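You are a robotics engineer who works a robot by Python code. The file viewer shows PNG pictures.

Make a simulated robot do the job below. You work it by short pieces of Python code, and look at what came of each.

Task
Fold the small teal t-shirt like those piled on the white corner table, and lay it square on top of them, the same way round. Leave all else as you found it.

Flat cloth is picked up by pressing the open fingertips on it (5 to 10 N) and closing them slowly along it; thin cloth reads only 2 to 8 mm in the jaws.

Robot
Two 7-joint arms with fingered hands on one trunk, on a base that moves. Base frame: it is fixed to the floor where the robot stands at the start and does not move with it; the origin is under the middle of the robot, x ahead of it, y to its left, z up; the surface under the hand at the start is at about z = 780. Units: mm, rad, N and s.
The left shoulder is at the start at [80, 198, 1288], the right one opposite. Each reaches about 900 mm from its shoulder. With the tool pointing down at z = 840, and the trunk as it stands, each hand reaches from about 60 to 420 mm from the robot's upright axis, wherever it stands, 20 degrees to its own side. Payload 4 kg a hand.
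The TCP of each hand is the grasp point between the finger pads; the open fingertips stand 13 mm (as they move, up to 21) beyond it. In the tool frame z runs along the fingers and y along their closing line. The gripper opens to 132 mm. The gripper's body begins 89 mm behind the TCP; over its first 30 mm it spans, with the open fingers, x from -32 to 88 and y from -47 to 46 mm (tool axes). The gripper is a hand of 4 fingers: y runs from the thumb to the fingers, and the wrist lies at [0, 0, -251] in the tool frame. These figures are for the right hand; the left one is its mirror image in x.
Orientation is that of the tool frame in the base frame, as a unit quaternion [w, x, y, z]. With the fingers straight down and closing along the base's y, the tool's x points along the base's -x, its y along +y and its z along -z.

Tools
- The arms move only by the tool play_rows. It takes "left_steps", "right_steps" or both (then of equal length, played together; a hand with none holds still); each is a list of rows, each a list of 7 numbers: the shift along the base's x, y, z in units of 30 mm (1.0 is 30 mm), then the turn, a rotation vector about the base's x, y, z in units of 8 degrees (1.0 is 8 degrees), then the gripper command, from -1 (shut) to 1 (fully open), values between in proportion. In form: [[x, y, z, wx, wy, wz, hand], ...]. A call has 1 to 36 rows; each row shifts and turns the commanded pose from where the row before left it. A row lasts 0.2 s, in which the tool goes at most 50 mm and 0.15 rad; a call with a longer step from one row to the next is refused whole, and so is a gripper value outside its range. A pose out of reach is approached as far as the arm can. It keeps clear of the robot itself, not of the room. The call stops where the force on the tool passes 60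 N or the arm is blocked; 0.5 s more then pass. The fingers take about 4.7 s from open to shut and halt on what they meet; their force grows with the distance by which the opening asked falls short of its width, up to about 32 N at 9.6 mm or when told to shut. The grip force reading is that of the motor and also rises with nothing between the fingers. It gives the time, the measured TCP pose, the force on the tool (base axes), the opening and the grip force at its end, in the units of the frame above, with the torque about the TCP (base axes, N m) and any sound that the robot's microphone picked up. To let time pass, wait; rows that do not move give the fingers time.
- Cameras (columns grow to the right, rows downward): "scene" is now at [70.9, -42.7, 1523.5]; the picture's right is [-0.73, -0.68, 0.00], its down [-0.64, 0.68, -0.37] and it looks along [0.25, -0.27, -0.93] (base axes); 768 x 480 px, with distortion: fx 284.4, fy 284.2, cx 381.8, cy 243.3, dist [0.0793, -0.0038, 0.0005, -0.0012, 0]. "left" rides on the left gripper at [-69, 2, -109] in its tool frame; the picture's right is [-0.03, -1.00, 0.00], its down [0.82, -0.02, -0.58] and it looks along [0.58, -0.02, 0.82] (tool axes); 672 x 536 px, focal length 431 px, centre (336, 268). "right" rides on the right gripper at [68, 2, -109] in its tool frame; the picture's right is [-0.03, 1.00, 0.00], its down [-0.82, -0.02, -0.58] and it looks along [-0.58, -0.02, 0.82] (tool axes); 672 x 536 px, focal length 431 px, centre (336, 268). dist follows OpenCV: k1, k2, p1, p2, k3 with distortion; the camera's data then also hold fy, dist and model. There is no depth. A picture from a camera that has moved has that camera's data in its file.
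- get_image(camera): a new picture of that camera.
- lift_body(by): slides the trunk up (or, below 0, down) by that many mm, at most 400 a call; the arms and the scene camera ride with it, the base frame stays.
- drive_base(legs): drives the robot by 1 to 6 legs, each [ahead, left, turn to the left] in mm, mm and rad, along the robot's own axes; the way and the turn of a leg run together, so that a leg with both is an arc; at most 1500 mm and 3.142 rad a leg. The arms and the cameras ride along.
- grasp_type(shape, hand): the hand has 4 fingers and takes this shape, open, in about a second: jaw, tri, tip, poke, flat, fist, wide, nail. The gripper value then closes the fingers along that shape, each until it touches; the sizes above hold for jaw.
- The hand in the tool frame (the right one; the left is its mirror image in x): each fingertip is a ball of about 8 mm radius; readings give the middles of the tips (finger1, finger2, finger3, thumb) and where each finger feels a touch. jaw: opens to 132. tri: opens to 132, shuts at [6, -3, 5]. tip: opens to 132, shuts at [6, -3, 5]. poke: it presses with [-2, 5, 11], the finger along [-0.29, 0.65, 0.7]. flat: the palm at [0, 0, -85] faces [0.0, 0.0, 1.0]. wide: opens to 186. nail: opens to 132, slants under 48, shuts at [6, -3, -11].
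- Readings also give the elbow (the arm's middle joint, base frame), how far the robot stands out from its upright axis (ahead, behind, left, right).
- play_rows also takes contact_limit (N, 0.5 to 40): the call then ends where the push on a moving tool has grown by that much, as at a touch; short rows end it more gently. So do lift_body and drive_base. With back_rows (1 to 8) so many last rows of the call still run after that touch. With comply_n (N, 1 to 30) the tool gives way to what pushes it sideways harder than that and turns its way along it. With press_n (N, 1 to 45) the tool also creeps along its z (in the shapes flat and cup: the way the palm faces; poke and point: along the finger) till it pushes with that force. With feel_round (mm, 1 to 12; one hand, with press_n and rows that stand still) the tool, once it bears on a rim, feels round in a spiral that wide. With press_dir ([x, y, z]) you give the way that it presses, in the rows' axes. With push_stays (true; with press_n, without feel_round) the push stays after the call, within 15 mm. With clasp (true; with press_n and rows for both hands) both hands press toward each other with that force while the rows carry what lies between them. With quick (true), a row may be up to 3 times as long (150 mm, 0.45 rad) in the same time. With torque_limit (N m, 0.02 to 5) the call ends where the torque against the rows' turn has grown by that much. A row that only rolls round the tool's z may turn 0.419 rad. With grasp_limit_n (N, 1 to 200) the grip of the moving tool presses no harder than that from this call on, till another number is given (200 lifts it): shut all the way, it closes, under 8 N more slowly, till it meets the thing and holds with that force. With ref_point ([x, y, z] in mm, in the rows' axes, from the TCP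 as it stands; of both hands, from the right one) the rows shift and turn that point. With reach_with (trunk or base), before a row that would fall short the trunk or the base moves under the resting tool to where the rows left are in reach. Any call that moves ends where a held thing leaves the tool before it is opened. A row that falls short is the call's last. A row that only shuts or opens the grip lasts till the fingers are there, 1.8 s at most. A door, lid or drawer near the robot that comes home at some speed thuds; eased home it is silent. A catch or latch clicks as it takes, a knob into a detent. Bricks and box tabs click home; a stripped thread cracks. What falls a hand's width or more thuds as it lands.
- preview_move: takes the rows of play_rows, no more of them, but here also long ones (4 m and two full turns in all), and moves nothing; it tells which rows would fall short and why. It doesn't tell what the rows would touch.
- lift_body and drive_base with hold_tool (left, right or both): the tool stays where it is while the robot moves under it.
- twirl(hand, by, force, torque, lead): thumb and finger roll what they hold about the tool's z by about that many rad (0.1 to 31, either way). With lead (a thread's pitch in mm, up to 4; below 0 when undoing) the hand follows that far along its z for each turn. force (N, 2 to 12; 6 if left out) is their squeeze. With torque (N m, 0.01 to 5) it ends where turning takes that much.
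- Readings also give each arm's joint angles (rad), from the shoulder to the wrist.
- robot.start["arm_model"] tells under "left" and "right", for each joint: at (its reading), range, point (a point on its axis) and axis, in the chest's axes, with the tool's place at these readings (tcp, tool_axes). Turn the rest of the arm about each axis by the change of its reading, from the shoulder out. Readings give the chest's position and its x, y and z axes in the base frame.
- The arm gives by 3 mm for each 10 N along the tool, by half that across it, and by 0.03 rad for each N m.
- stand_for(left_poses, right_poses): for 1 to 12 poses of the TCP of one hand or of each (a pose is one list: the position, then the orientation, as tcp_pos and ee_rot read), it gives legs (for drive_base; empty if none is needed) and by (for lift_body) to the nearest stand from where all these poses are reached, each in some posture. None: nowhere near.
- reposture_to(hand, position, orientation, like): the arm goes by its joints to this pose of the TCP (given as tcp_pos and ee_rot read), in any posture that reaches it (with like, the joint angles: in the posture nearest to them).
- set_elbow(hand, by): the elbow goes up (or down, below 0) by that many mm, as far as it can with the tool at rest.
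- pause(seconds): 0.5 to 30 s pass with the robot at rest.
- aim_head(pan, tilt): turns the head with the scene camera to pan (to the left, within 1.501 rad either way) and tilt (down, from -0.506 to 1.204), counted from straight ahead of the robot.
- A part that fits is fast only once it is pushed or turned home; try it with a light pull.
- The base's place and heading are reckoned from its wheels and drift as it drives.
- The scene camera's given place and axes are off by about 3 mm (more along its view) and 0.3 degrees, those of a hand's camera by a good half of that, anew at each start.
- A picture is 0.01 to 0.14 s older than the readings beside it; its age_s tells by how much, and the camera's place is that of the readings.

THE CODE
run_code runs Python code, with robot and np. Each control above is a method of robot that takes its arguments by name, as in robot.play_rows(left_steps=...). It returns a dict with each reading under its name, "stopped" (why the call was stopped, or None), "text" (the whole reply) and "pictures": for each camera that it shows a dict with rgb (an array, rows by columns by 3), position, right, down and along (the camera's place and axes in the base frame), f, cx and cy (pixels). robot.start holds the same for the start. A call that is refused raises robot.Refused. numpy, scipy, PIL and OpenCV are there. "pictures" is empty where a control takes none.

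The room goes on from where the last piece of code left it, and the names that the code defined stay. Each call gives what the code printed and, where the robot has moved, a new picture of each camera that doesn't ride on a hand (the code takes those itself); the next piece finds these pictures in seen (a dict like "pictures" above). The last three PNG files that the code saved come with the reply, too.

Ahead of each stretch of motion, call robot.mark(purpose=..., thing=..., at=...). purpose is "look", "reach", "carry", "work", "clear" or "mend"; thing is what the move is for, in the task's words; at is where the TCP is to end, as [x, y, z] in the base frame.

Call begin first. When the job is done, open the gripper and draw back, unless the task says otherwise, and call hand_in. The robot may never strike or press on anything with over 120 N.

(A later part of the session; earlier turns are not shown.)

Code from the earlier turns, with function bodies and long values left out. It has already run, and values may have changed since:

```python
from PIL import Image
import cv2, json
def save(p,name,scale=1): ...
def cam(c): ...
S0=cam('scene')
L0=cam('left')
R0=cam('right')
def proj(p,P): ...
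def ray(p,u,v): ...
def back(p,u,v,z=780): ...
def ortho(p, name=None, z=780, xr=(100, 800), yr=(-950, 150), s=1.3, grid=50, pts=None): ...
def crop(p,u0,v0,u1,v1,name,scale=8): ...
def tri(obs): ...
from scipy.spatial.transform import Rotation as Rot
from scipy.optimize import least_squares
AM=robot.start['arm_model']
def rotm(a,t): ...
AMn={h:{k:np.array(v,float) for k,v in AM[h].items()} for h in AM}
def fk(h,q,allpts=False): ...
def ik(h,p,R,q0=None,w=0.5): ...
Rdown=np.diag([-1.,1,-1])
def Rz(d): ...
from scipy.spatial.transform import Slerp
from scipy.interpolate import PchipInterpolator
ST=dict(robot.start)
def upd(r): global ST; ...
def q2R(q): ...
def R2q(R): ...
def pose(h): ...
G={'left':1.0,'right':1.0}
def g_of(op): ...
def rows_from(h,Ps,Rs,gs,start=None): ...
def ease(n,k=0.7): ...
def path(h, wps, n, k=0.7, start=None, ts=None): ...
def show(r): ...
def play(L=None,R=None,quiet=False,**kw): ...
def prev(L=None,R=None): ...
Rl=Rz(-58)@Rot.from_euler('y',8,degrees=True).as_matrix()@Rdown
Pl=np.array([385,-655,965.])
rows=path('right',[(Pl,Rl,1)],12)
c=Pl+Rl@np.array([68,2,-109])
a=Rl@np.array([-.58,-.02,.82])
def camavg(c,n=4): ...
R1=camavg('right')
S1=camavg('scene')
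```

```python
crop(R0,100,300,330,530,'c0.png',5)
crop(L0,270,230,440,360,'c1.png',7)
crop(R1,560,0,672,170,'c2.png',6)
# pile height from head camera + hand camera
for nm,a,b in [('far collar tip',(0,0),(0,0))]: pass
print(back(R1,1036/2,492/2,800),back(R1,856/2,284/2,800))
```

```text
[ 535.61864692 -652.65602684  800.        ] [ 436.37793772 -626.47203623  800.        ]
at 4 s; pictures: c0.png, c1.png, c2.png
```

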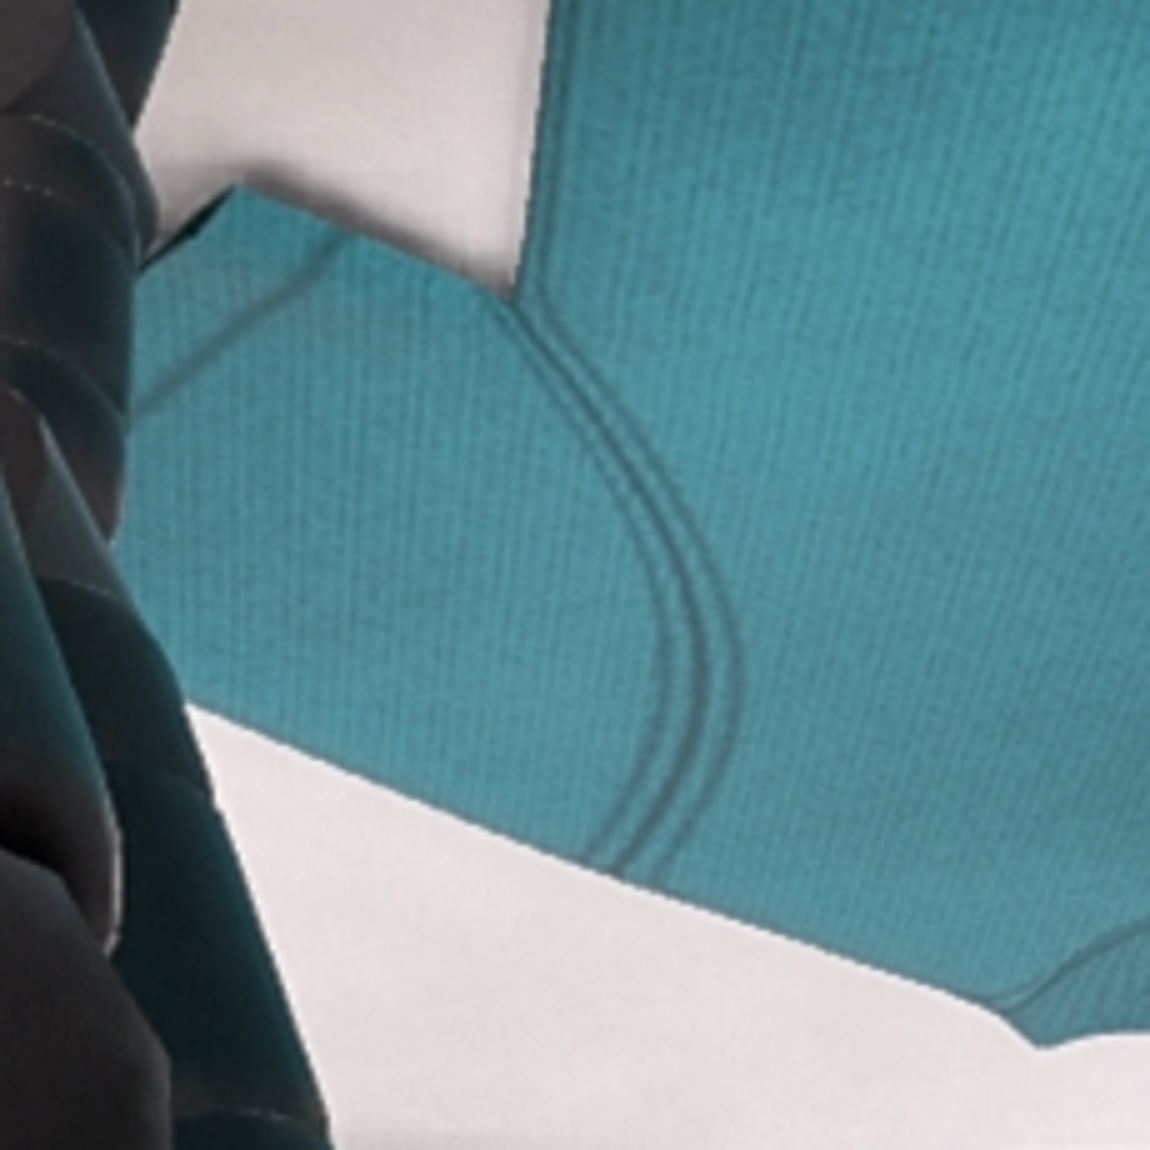

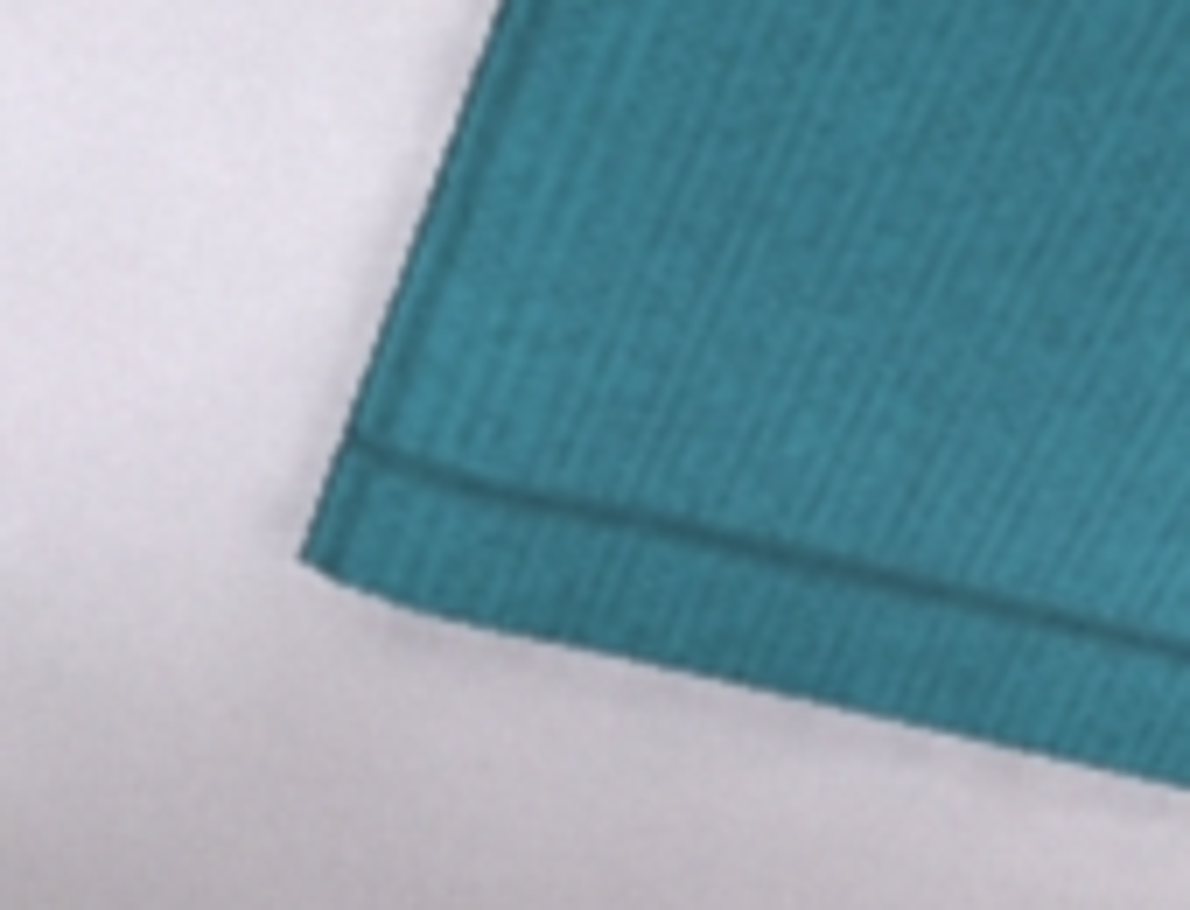

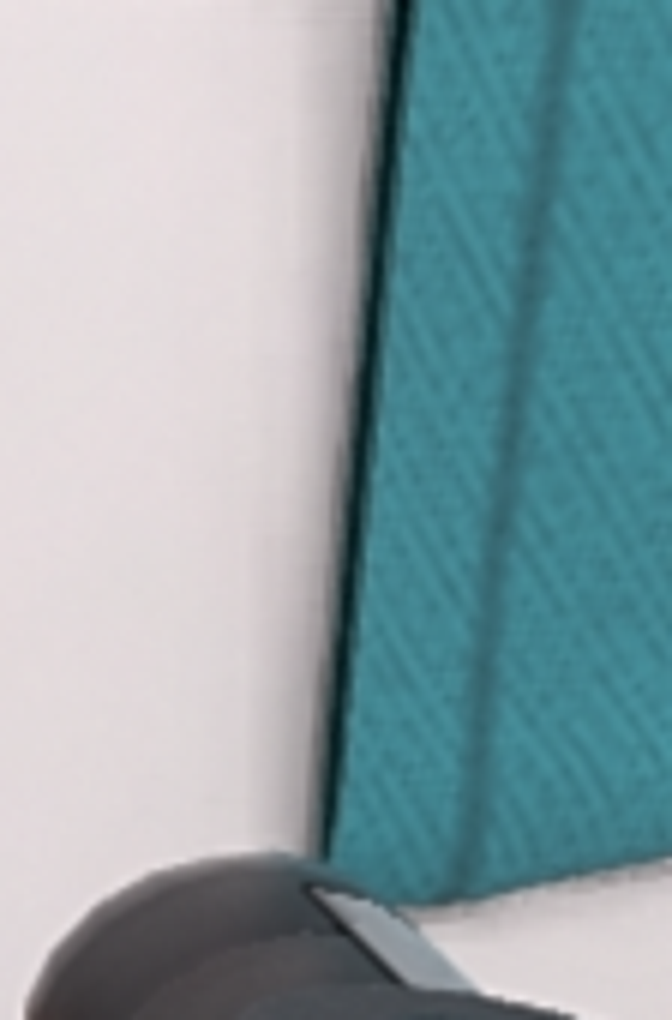

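```python
S1=camavg('scene',10)
crop(S1,370,70,470,170,'c0.png',10)
TH=np.radians(-15.3)
U=np.array([np.cos(TH),np.sin(TH),0]); V=np.array([-np.sin(TH),np.cos(TH),0])
def T2B(u,v,z): return u*U+v*V+np.array([0,0,z])
def B2T(p): return np.array([p@U,p@V,p[2]])
def tortho(p,name=None,z=780,ur=(200,920),vr=(-850,200),s=1.3,grid=50,pts=None,polys=None):
    q=dict(p); M=np.array([U,V,[0,0,1]])
    for k in ('position','right','down','along'): q[k]=M@p[k]
    raw=ortho(q,name,z,ur,vr,s,grid,pts)
    if polys and name:
        im=np.array(Image.open(name))
        for P in polys:
            cv2.polylines(im,[np.array([[(vr[1]-a[1])*s,(ur[1]-a[0])*s] for a in P]).round().astype(np.int32)],True,(255,0,255),1)
        Image.fromarray(im).save(name)
    return raw
tortho(S1,'o0.png',z=784,ur=(250,920),vr=(-650,200),s=1.6);
tortho(R1,'o1.png',z=810,ur=(450,900),vr=(-850,-350),s=2.2);
print(ST['stands out'])
```

```text
[550.0, 280.0, 290.0, 740.0]
at 4 s; pictures: c0.png, o0.png, o1.png
```

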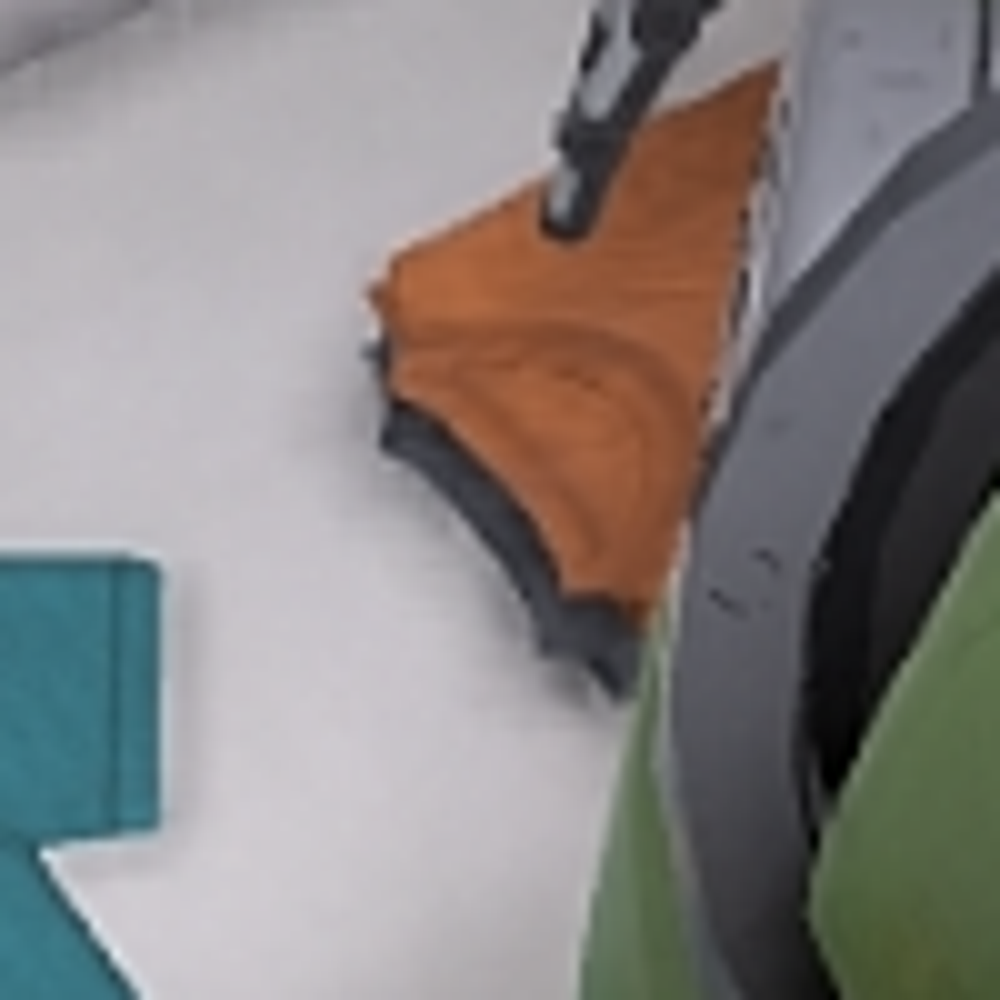

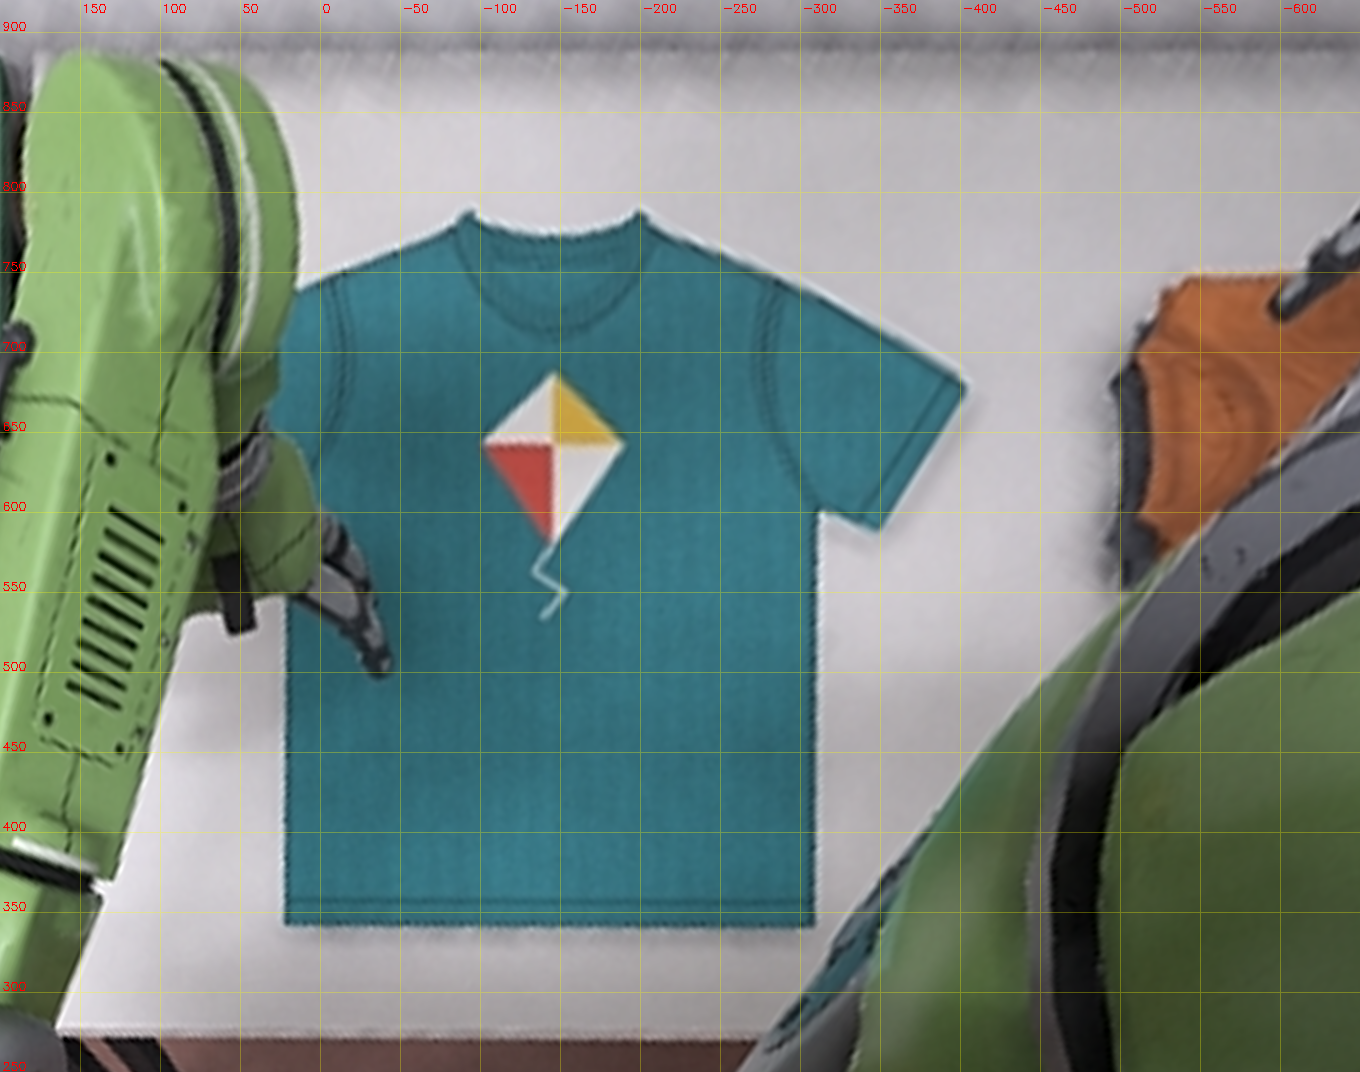

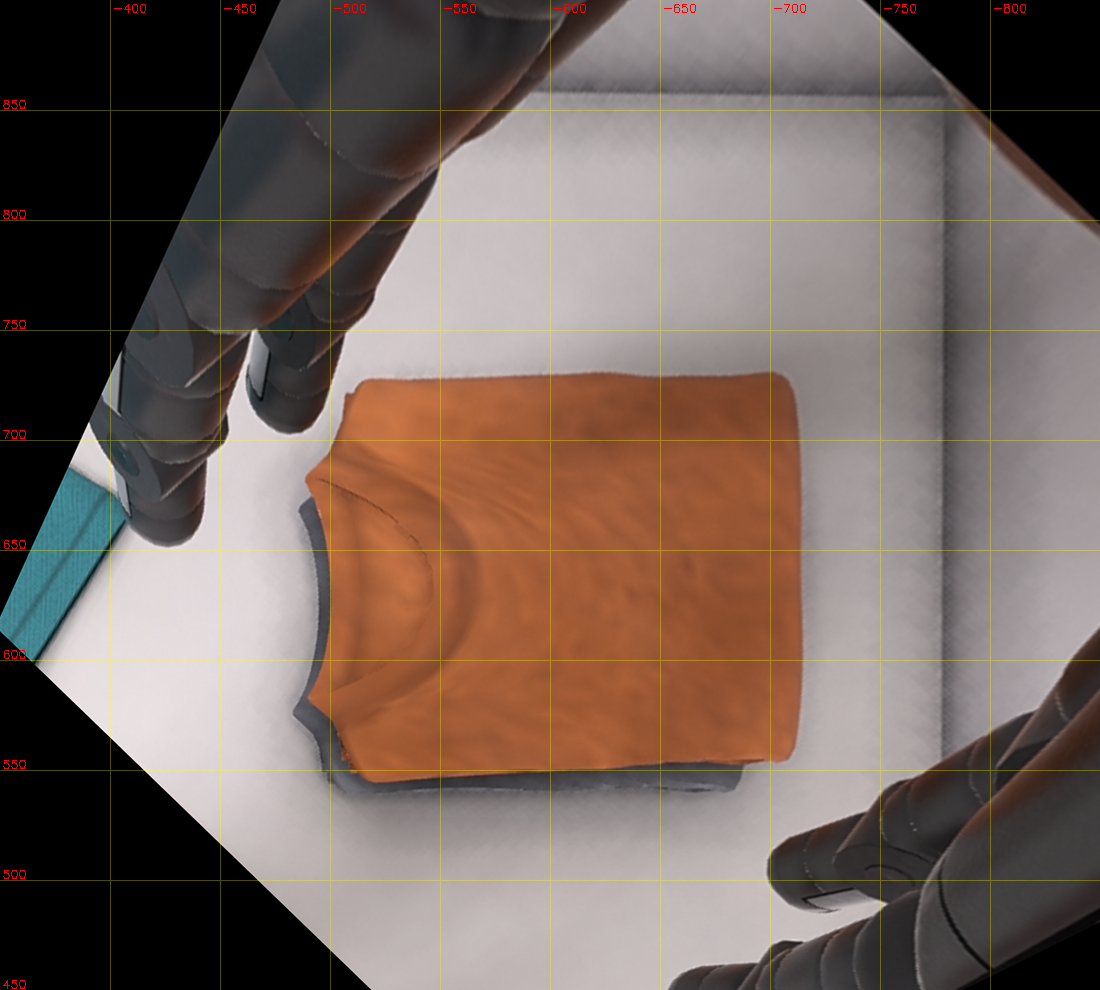

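```python
def c0(x,y): return (370+x/10-.5,70+y/10-.5)
def r1(x,y): return (x/2-.5,y/2-.5)
for nm,a,b in [('far collar tip',c0(390,388),r1(1036,492)),('near collar tip',c0(562,595),r1(856,284)),('gray far tip',c0(380,447),r1(1020,460)),('gray near tip',c0(540,655),r1(860,252)),('far corner',c0(395,258),r1(1040,622))]:
    X,e=tri([(S1,*a),(R1,*b)]); print(nm,np.round(B2T(X),1),e)
X,e=tri([(S0,913/2-.5,143/2-.5),(R1,*r1(677,869))]); print('far right corner',np.round(B2T(X),1),e)
X,e=tri([(S0,900/2-.5,80/2-.5),(R1,*r1(748,1064))]); print('table corner',np.round(B2T(X),1),e)
def pv(h,P,R,g=-0.3):
    rows=rows_from(h,[np.array(P,float)],[R],[g]); 
    return robot.preview_move(**{h+'_steps':rows})['text'].split('\n')[0][:260]
for P in [(260,50,790),(220,0,790),(180,0,790),(220,-80,790),(220,0,900),(260,0,1000),(260,50,1150)]:
    print(P,pv('left',P,Rz(-30)@Rdown))
for P in [(560,0,790),(600,0,790),(640,0,790),(600,100,790),(640,-198,790),(680,-198,790)]:
    print(P,pv('right',P,Rz(-15)@Rdown))
```

```text
far collar tip [ 675.2 -489.   816.5] [array([-0.4, -0.6]), array([-2.7, -2. ])]
near collar tip [ 580.  -490.7  812.3] [array([-0.7, -0.4]), array([-4.1, -1.3])]
gray far tip [ 673.6 -486.   795.8] [array([-0.4, -0.6]), array([-2.9, -1.9])]
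gray near tip [ 577.8 -483.5  793. ] [array([-0.8, -0.5]), array([-4.7, -1.4])]
far corner [ 714.3 -516.   823.4] [array([-0.4, -0.8]), array([-2.7, -2.8])]
far right corner [ 685.7 -669.4  857.7] [array([-0.8, -0.8]), array([-4.3, -2.6])]
table corner [ 839.4 -765.1  825.4] [array([-0.4,  0.7]), array([-0.7,  2.3])]
(260, 50, 790) every row is in reach
(220, 0, 790) every row is in reach
(180, 0, 790) every row is in reach
(220, -80, 790) every row is in reach
(220, 0, 900) every row is in reach
(260, 0, 1000) left hand would fall short: row 1 (row 1: joint 3, 6 at its end (1 is at the shoulder); short by 85.0 mm and 0.192 rad; the last pose is in reach with the trunk moved by 50.0 mm; with reach_with the robot looks for a place from which the rows are in reach)
(260, 50, 1150) left hand would fall short: row 1 (row 1: joint 3, 6 at its end (1 is at the shoulder); short by 232.0 mm and 0.349 rad; no clear posture reaches the last pose from here; with reach_with the robot looks for a place from which the rows are in reach)
(560, 0, 790) right hand would fall short: row 1 (row 1: the arm would meet the other arm; short by 142.0 mm and 0.157 rad; the last pose is in reach with the trunk moved by -250.0 mm; with reach_with the robot looks for a place from which the rows are in reach)
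(600, 0, 790) right hand would fall short: row 1 (row 1: the arm would meet the other arm; short by 139.0 mm and 0.157 rad; the last pose is in reach with the trunk moved by -250.0 mm; with reach_with the robot looks for a place from which the rows are in reach)
(640, 0, 790) right hand would fall short: row 1 (row 1: the arm would meet the other arm; short by 137.0 mm and 0.14 rad; the last pose is in reach with the trunk moved by -250.0 mm; with reach_with the robot looks for a place from which the rows are in reach)
(600, 100, 790) right hand would fall short: row 1 (row 1: the arm would meet the other arm; short by 247.0 mm and 0.244 rad; the last pose is in reach with the trunk moved by -200.0 mm; with reach_with the robot looks for a place from which the rows are in reach)
(640, -198, 790) every row is in reach
(680, -198, 790) every row is in reach
at 4 s; pictures: scene
```

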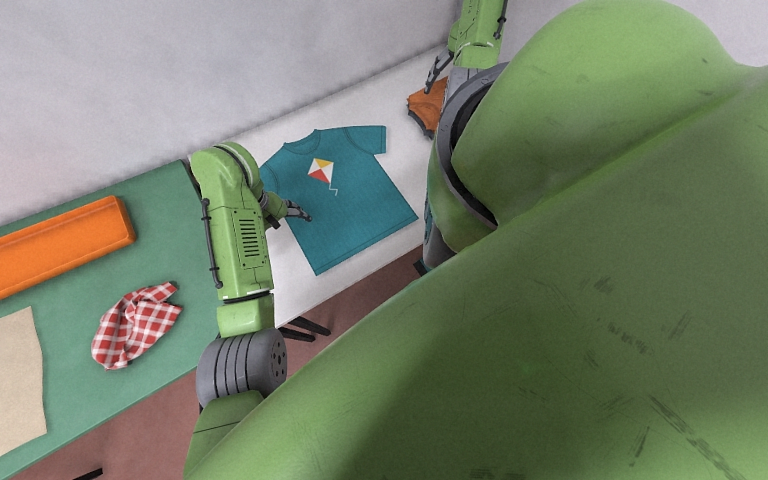

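```python
def segdist(a,b,c,d):
    t=np.linspace(0,1,12)[:,None]; P=a+(b-a)*t; Q=c+(d-c)*t
    return np.linalg.norm(P[:,None]-Q[None],axis=2).min()
def armsegs(h,q):
    p,R,P=fk(h,q,True); return [(P[1],P[2]),(P[2],P[3]),(P[3],P[4]),(P[4],P[5]),(P[5],p-R[:,2]*100)]
def armdist(ql,qr): return min(segdist(*a,*b) for a in armsegs('left',ql) for b in armsegs('right',qr))
def toolR(h,bear,pitch=0,roll=0):
    # bear: direction of the shirt's long axis (deg); pitch>0 fingers point along +s; roll>0 fingers point along +w
    return Rz(bear)@Rot.from_euler('y',-pitch,degrees=True).as_matrix()@Rot.from_euler('x',roll,degrees=True).as_matrix()@(Rz(180) if h=='left' else np.eye(3))@Rdown
def lay(o,b):
    e=np.radians(b); S=np.array([np.cos(e),np.sin(e)]); W=np.array([-np.sin(e),np.cos(e)])
    return lambda s,w,z: np.r_[np.array(o)+s*S+w*W,z]
def keyposes(o,b):
    f0=lay((342,-143),0); f=lay(o,b)
    return [('grasp1',f0(26,88,790),f0(400,88,790),0,1260),
     ('top1',f(26,250,1150),f(400,250,1150),b,1430),
     ('mid1',f(26,80,960),f(400,80,960),b,1430),
     ('end1',f(26,-80,795),f(400,-80,795),b,1300),
     ('grasp2',f(26,155,790),f(333,230,790),b,1260),
     ('mid2',f(26,88,860),f(333,88,930),b,1260),
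     ('end2',f(26,20,800),f(333,-55,800),b,1260),
     ('grasp3',f(15,62,790),f(15,-62,790),b,1300),
     ('mid3',f(215,62,990),f(215,-62,990),b,1300),
     ('end3',f(410,62,810),f(410,-62,810),b,1260)]
def evalstand(bu,bv,yaw,o,b,verbose=True):
    out=[]; ql=np.array([-0.6,0,1.05,0.85,2.2,2.44,1.2]); qr=AMn['right']['at'].copy()
    for nm,L,R_,be,cz in keyposes(o,b):
        M=Rz(-yaw); l=M@(L-[bu,bv,cz]); r=M@(R_-[bu,bv,cz])
        ql,el=ik('left',l,toolR('left',be-yaw),ql); qr,er=ik('right',r,toolR('right',be-yaw),qr)
        d=armdist(ql,qr); out.append((el,er,d))
        if verbose: print(f"{nm:7s} L{np.round(l[:2])} R{np.round(r[:2])} eL {el:.0f} eR {er:.0f} dist {d:.0f}",np.round(ql,1),np.round(qr,1))
    return out
evalstand(120,-190,15.3,(380,-60),-40);
print()
evalstand(130,-200,15.3,(385,-110),-25);
```

```text
grasp1  L[275.  65.] R[636. -34.] eL 0 eR 0 dist 200 [-0.6 -0.9  1.   1.7  2.3  2.3  1. ] [-0.3  0.7  0.3  0.5  2.5  1.9  1.5]
top1    L[505. 178.] R[ 718. -130.] eL 8 eR 0 dist 328 [-0.  -0.2  1.6  0.6  1.9  2.8 -0.6] [-0.1  1.4 -0.   0.3  2.4  2.1  1.9]
mid1    L[366.  81.] R[ 579. -227.] eL 0 eR 0 dist 294 [-0.4 -0.7  1.1  1.4  2.3  2.3  0.1] [0.1 0.4 0.3 1.2 2.3 2.3 1.6]
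end1    L[234. -10.] R[ 447. -318.] eL 0 eR 0 dist 226 [-0.9 -0.8  1.   1.6  2.4  2.2  0.8] [ 0.3 -0.   0.4  1.5  2.2  2.4  1.3]
grasp2  L[427. 124.] R[664. -86.] eL 0 eR 0 dist 250 [-0.2 -0.5  1.1  1.2  2.3  2.3 -0. ] [-0.2  1.  -0.   0.6  2.6  1.9  2.1]
mid2    L[372.  86.] R[ 547. -167.] eL 0 eR 0 dist 263 [-0.4 -0.8  1.4  1.3  2.1  2.6 -0.1] [-0.1  0.   1.4  0.6  2.1  2.6  1.6]
end2    L[316.  47.] R[ 429. -248.] eL 0 eR 0 dist 276 [-0.6 -0.8  1.2  1.4  2.3  2.3  0.3] [ 0.1 -0.6  1.3  1.1  2.3  2.3  1.6]
grasp3  L[345.  80.] R[243.   9.] eL 0 eR 0 dist 106 [-0.4 -0.7  1.1  1.4  2.4  2.2  0.3] [-0.9 -0.8  1.   1.5  2.4  2.2  2.7]
mid3    L[458. -85.] R[ 357. -155.] eL 0 eR 26 dist 129 [-0.6  0.1  1.4  0.6  2.   2.7  0.1] [-0.1 -1.   1.6  1.5  1.9  2.8  1.4]
end3    L[ 569. -245.] R[ 468. -316.] eL 35 eR 0 dist 121 [-0.7  1.3 -0.2  0.3  2.7  1.6  0.9] [ 0.3 -0.3  1.1  1.   2.3  2.4  1.4]

grasp1  L[268.  77.] R[629. -22.] eL 0 eR 0 dist 206 [-0.6 -0.9  1.   1.7  2.3  2.3  1. ] [-0.3  0.7  0.3  0.6  2.5  1.9  1.5]
top1    L[451. 193.] R[736. -49.] eL 36 eR 22 dist 300 [-0.  -0.5  1.6  1.   1.9  2.8 -0.4] [-0.2  1.5 -0.2  0.3  2.5  1.9  1.9]
mid1    L[341.  64.] R[ 627. -178.] eL 0 eR 34 dist 293 [-0.5 -0.7  1.1  1.5  2.3  2.4  0.5] [-0.   1.5 -0.4  0.1  2.7  1.4  1.9]
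end1    L[238. -58.] R[ 523. -300.] eL 0 eR 88 dist 279 [-1.  -0.6  0.9  1.5  2.3  2.3  1.1] [ 0.2  1.4 -0.4  0.1  2.7  1.4  1.6]
grasp2  L[390. 121.] R[672. -20.] eL 0 eR 8 dist 222 [-0.2 -0.6  1.1  1.3  2.3  2.3  0.2] [-0.3  1.2 -0.2  0.3  2.7  1.6  2.1]
mid2    L[346.  70.] R[ 581. -129.] eL 0 eR 0 dist 228 [-0.4 -0.8  1.4  1.4  2.1  2.6  0.3] [-0.1  0.2  1.3  0.3  2.3  2.4  1.5]
end2    L[302.  18.] R[ 488. -238.] eL 0 eR 0 dist 236 [-0.7 -0.7  1.1  1.5  2.2  2.4  0.6] [ 0.1 -0.3  1.4  0.7  2.4  2.1  1.5]
grasp3  L[321.  57.] R[241. -37.] eL 0 eR 0 dist 122 [-0.5 -0.7  1.   1.5  2.4  2.2  0.6] [-0.8 -1.   1.2  1.5  2.5  2.   2.4]
mid3    L[474. -72.] R[ 394. -167.] eL 0 eR 26 dist 127 [-0.6  0.1  1.3  0.6  2.   2.7  0.3] [-0.1 -0.8  1.6  1.3  1.9  2.8  1.1]
end3    L[ 623. -198.] R[ 542. -293.] eL 44 eR 0 dist 128 [-0.6  1.3 -0.2  0.3  2.7  1.5  1. ] [0.2 0.1 0.9 0.8 2.3 2.3 1.3]
at 4 s; pictures: none, as the robot has not moved
```

```python
PL=np.array([275,60,900.]); PR=np.array([590,-70,900.])
n=20
rl=path('left',[(PL,Rz(85)@Rdown,1)],n)
rr=path('right',[(np.array([540,-400,935.]),Rz(-38)@Rdown,1),(PR,Rz(-15.3)@Rdown,1)],n)
print(np.abs(np.array(rl)).max(0),np.abs(np.array(rr)).max(0))
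t=robot.preview_move(left_steps=rl,right_steps=rr)['text']; print(t)
if 'fall short' not in t:
    robot.mark(purpose='reach',thing='small teal t-shirt',at=PR.tolist())
    r=play(rl,rr)
    robot.mark(purpose='look',thing='small teal t-shirt',at=PR.tolist())
    r=upd(robot.aim_head(pan=-0.12,tilt=1.1)); print(r['stands out'])
    L2=camavg('left'); save(L2,'l.png',1.5)
    R2=camavg('right'); save(R2,'r.png',1.5)
```

```text
[4.13629732e-01 3.17139379e-01 4.95239646e-02 6.76701120e-05
 1.54990038e-03 7.41115133e-01 1.00000000e+00] [0.69229129 1.37177762 0.15296904 0.10739283 0.10005961 0.37464745
 1.        ]
every row is in reach
left fingertips at the last pose, as now bent (base frame): [[202.0, 85.0, 896.0], [199.0, 49.0, 896.0], [346.0, 36.0, 896.0], [350.0, 72.0, 896.0]]
right fingertips at the last pose, as now bent (base frame): [[593.0, 6.0, 895.0], [627.0, -4.0, 895.0], [588.0, -146.0, 895.0], [553.0, -137.0, 895.0]]
stopped: None clock 8.8
left [274.7  60.7 900.7] [ 0.001 -0.676  0.737 -0.002] F [0.4, -1.4, 1.0] open 131.9 gf 0.1 q [-0.62, -0.89, 1.169, 1.791, 1.826, 2.88, -0.784]
right [590.2 -70.2 900.1] [0.001 0.137 0.991 0.   ] F [0.5, -0.2, 0.2] open 131.9 gf 0.0 q [-0.246, 0.4, 0.588, 0.946, 2.154, 2.501, 1.107]
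[650.0, 280.0, 360.0, 280.0]
at 10 s; pictures: scene, l.png, r.png
```

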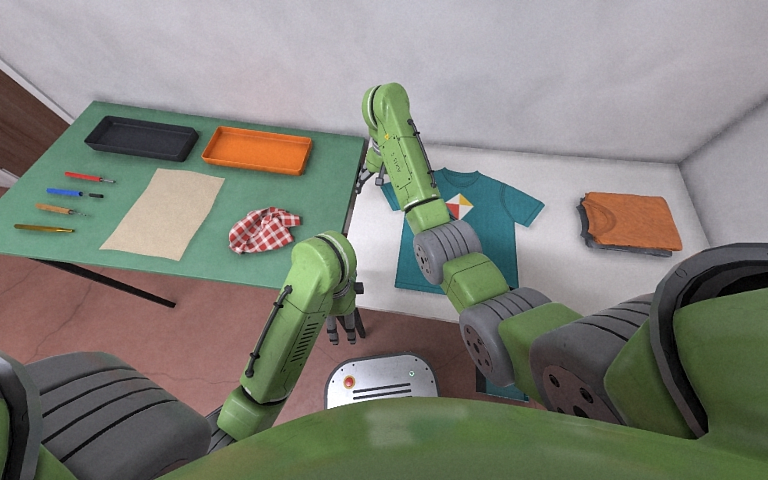

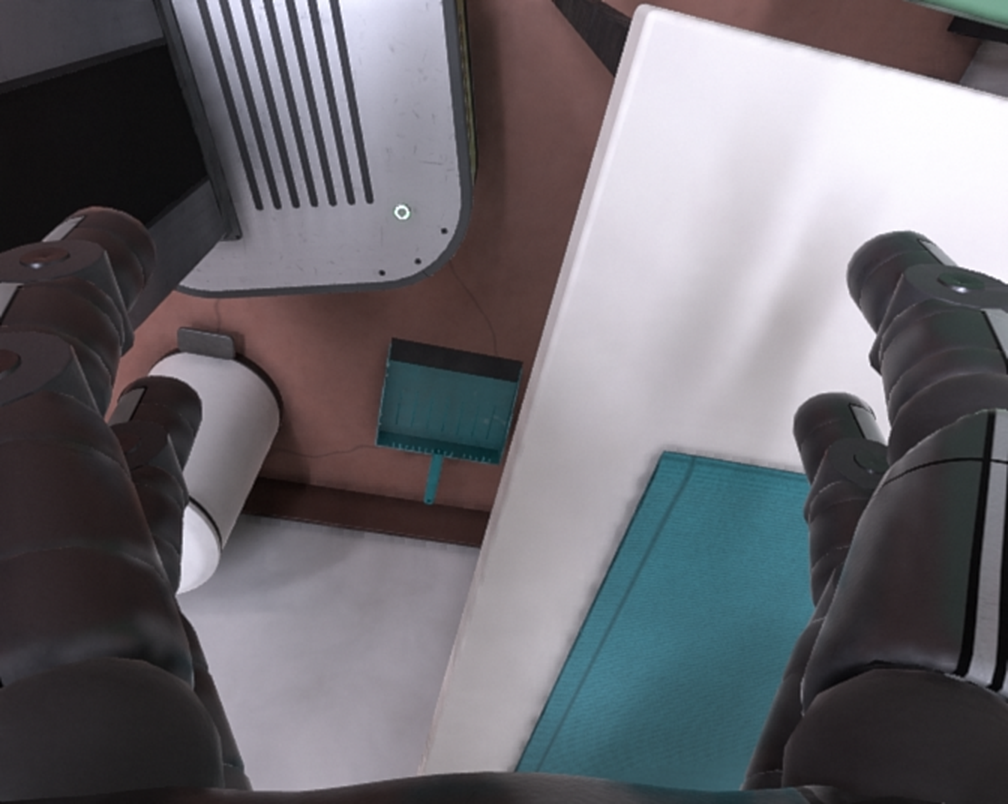

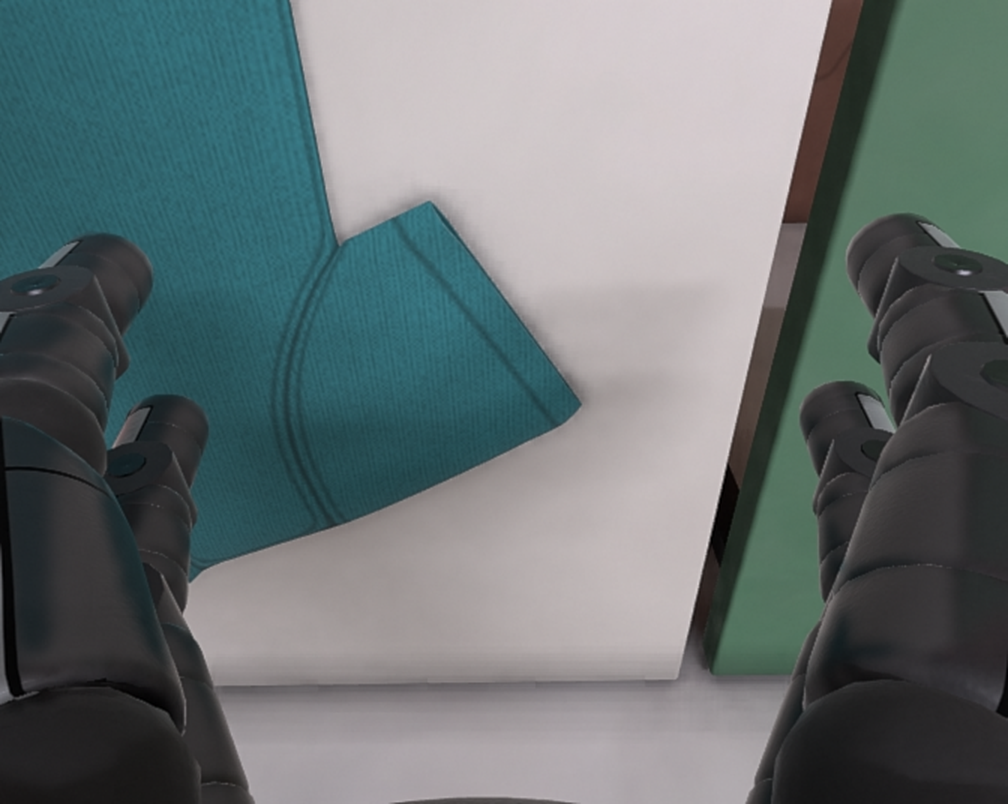

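```python
S2=camavg('scene',8)
print('led',tri([(S2,411.5,373.5),(L2,402/1.5,212/1.5)]))
zb=tri([(S2,411.5,373.5),(L2,402/1.5,212/1.5)])[0][2]
for nm,uv,z in [('base front',(477,100),zb-40),('base front top',(468,100),zb),('base corner',(455,262),zb),('base right',(330,292),zb),('base right2',(220,297),zb),('pan1',(392,339),0),('pan2',(522,362),0),('pan3',(375,446),40),('bin pedal',(236,340),20),('bin pedal2',(180,330),20),('bin base',(280,400),0),('skirting',(400,495),0)]:
    P=back(L2,uv[0]/1.5,uv[1]/1.5,z); print(nm,np.round(P),np.round(B2T(P)))
ortho(L2,'o1.png',z=0,xr=(-400,500),yr=(-1000,200),s=0.9);
tortho(S2,'o0.png',z=810,ur=(250,920),vr=(-850,200),s=1.3);
crop(S2,560,170,700,280,'c0.png',8)
```

```text
led (array([ 140.47978875, -136.54493891,  218.06537265]), [array([-0.4,  0.6]), array([1.2, 0.9])])
base front [241. -20. 178.] [237.  44. 178.]
base front top [232. -12. 218.] [227.  49. 218.]
base corner [ 197. -204.  218.] [ 244. -145.  218.]
base right [  26. -236.  218.] [  87. -221.  218.]
base right2 [-123. -234.  218.] [ -57. -258.  218.]
pan1 [  46. -435.    0.] [ 160. -407.    0.]
pan2 [ 276. -498.   -0.] [ 398. -408.   -0.]
pan3 [ -15. -645.   40.] [ 155. -626.   40.]
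bin pedal [-222. -408.   20.] [-107. -452.   20.]
bin pedal2 [-313. -382.   20.] [-201. -451.   20.]
bin base [-188. -553.    0.] [ -36. -584.    0.]
skirting [   2. -814.    0.] [ 216. -784.    0.]
at 10 s; pictures: o1.png, o0.png, c0.png
```

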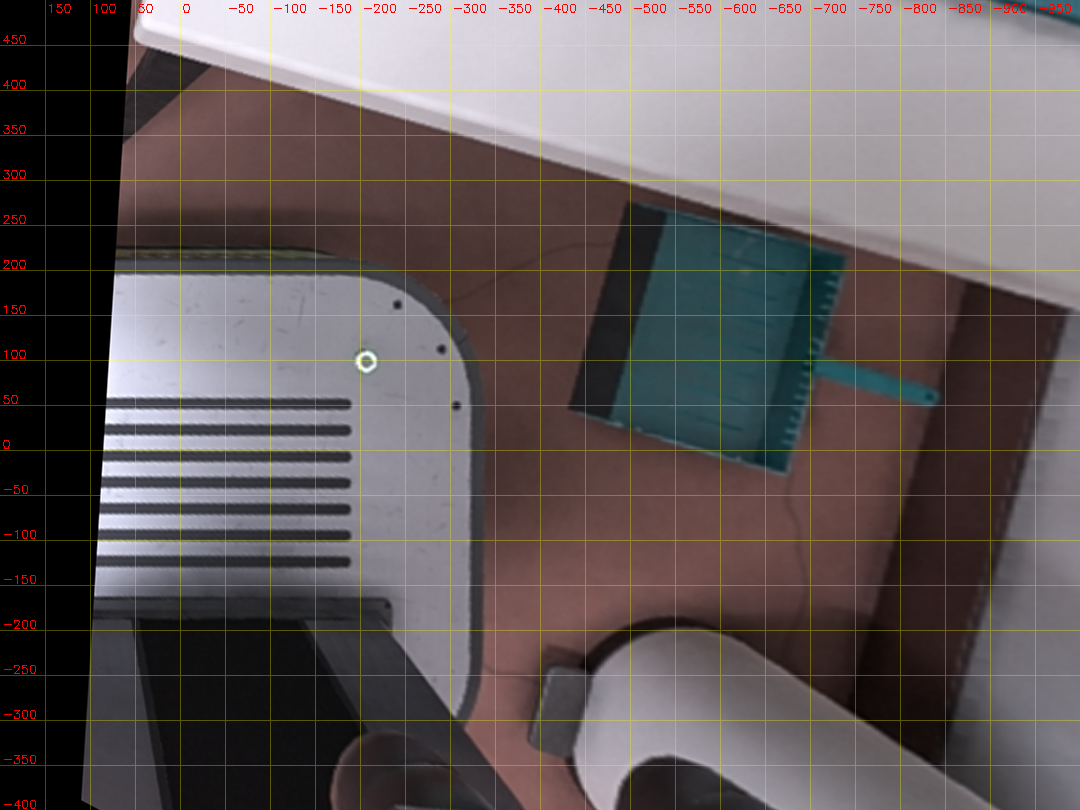

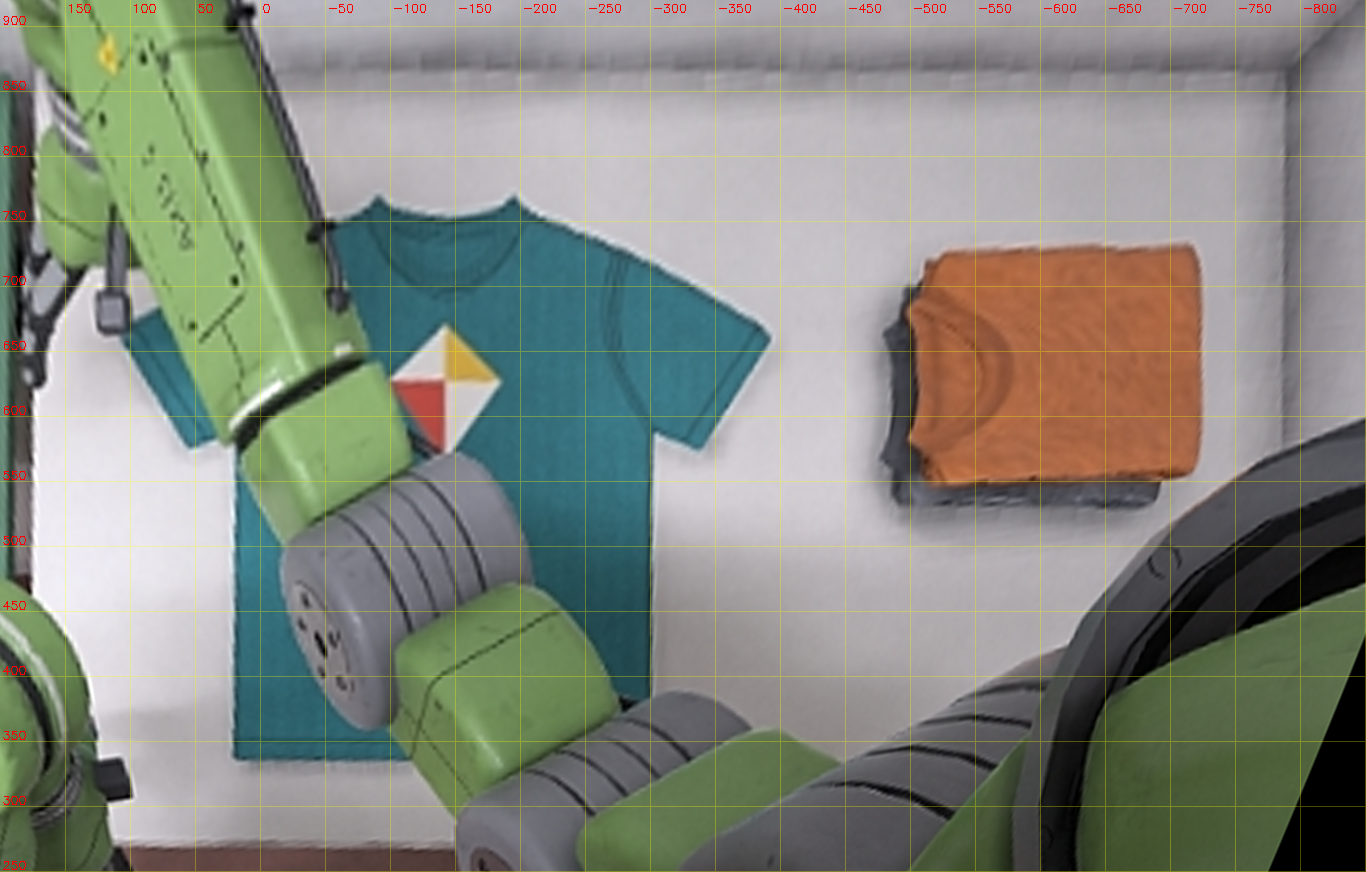

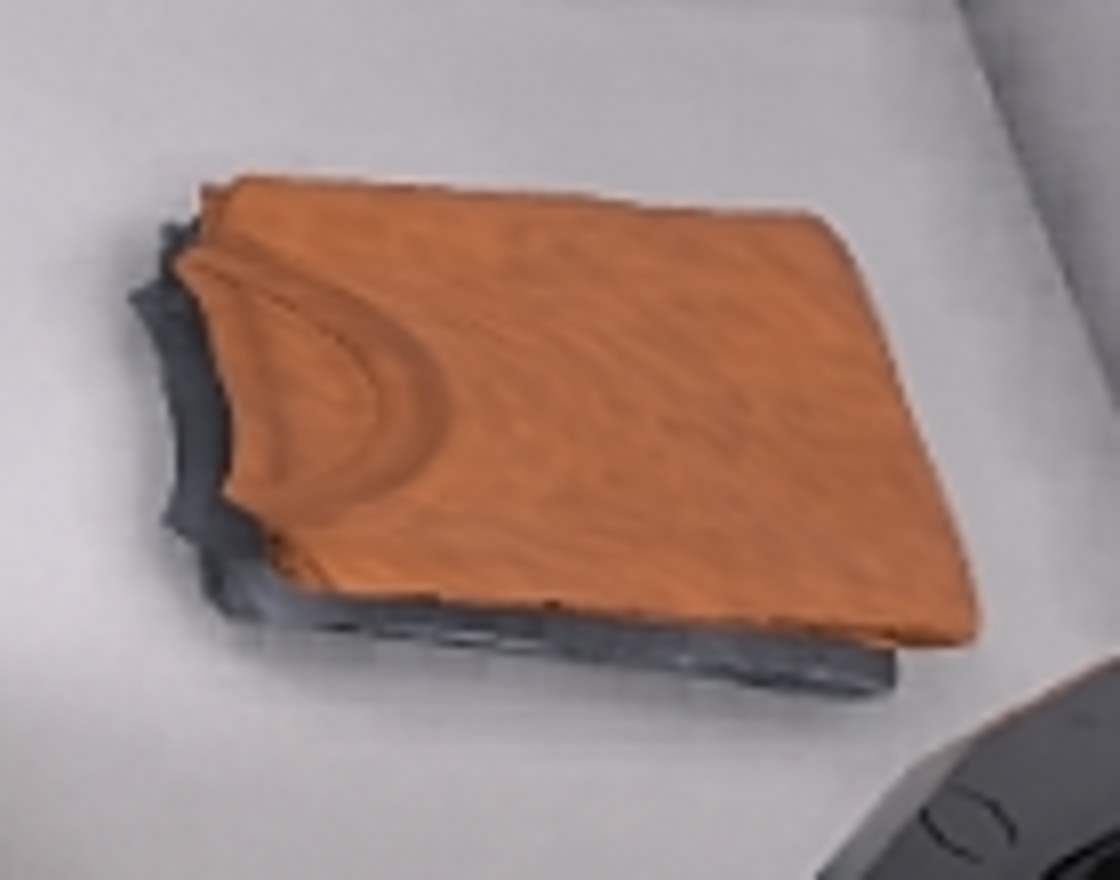

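```python
ortho(L2,'o1.png',z=218,xr=(-300,400),yr=(-500,200),s=1.4);
crop(S2,300,280,480,420,'c0.png',6)
ortho(S2,'o0.png',z=218,xr=(0,500),yr=(-450,350),s=1.4);
for z in (0,100,200,300,400):
    print(z,np.round(B2T(back(S2,363.5,337,z))),np.round(B2T(back(S2,359,324,z))),np.round(B2T(back(S2,355,311,z))),'|',np.round(B2T(back(S0,330,333,z))),np.round(B2T(back(S0,312,326,z))),np.round(B2T(back(S0,295,319,z))))
```

```text
0 [318. 145.   0.] [378. 180.   0.] [442. 214.   0.] | [311. 143.   0.] [390. 204.   0.] [467. 263.   0.]
100 [303. 137. 100.] [360. 170. 100.] [419. 201. 100.] | [296. 132. 100.] [370. 190. 100.] [442. 244. 100.]
200 [289. 129. 200.] [341. 159. 200.] [397. 189. 200.] | [281. 121. 200.] [349. 175. 200.] [416. 225. 200.]
300 [274. 121. 300.] [323. 149. 300.] [374. 176. 300.] | [266. 110. 300.] [329. 160. 300.] [391. 207. 300.]
400 [259. 112. 400.] [304. 138. 400.] [351. 163. 400.] | [250.  99. 400.] [309. 145. 400.] [366. 188. 400.]
at 10 s; pictures: o1.png, c0.png, o0.png
```

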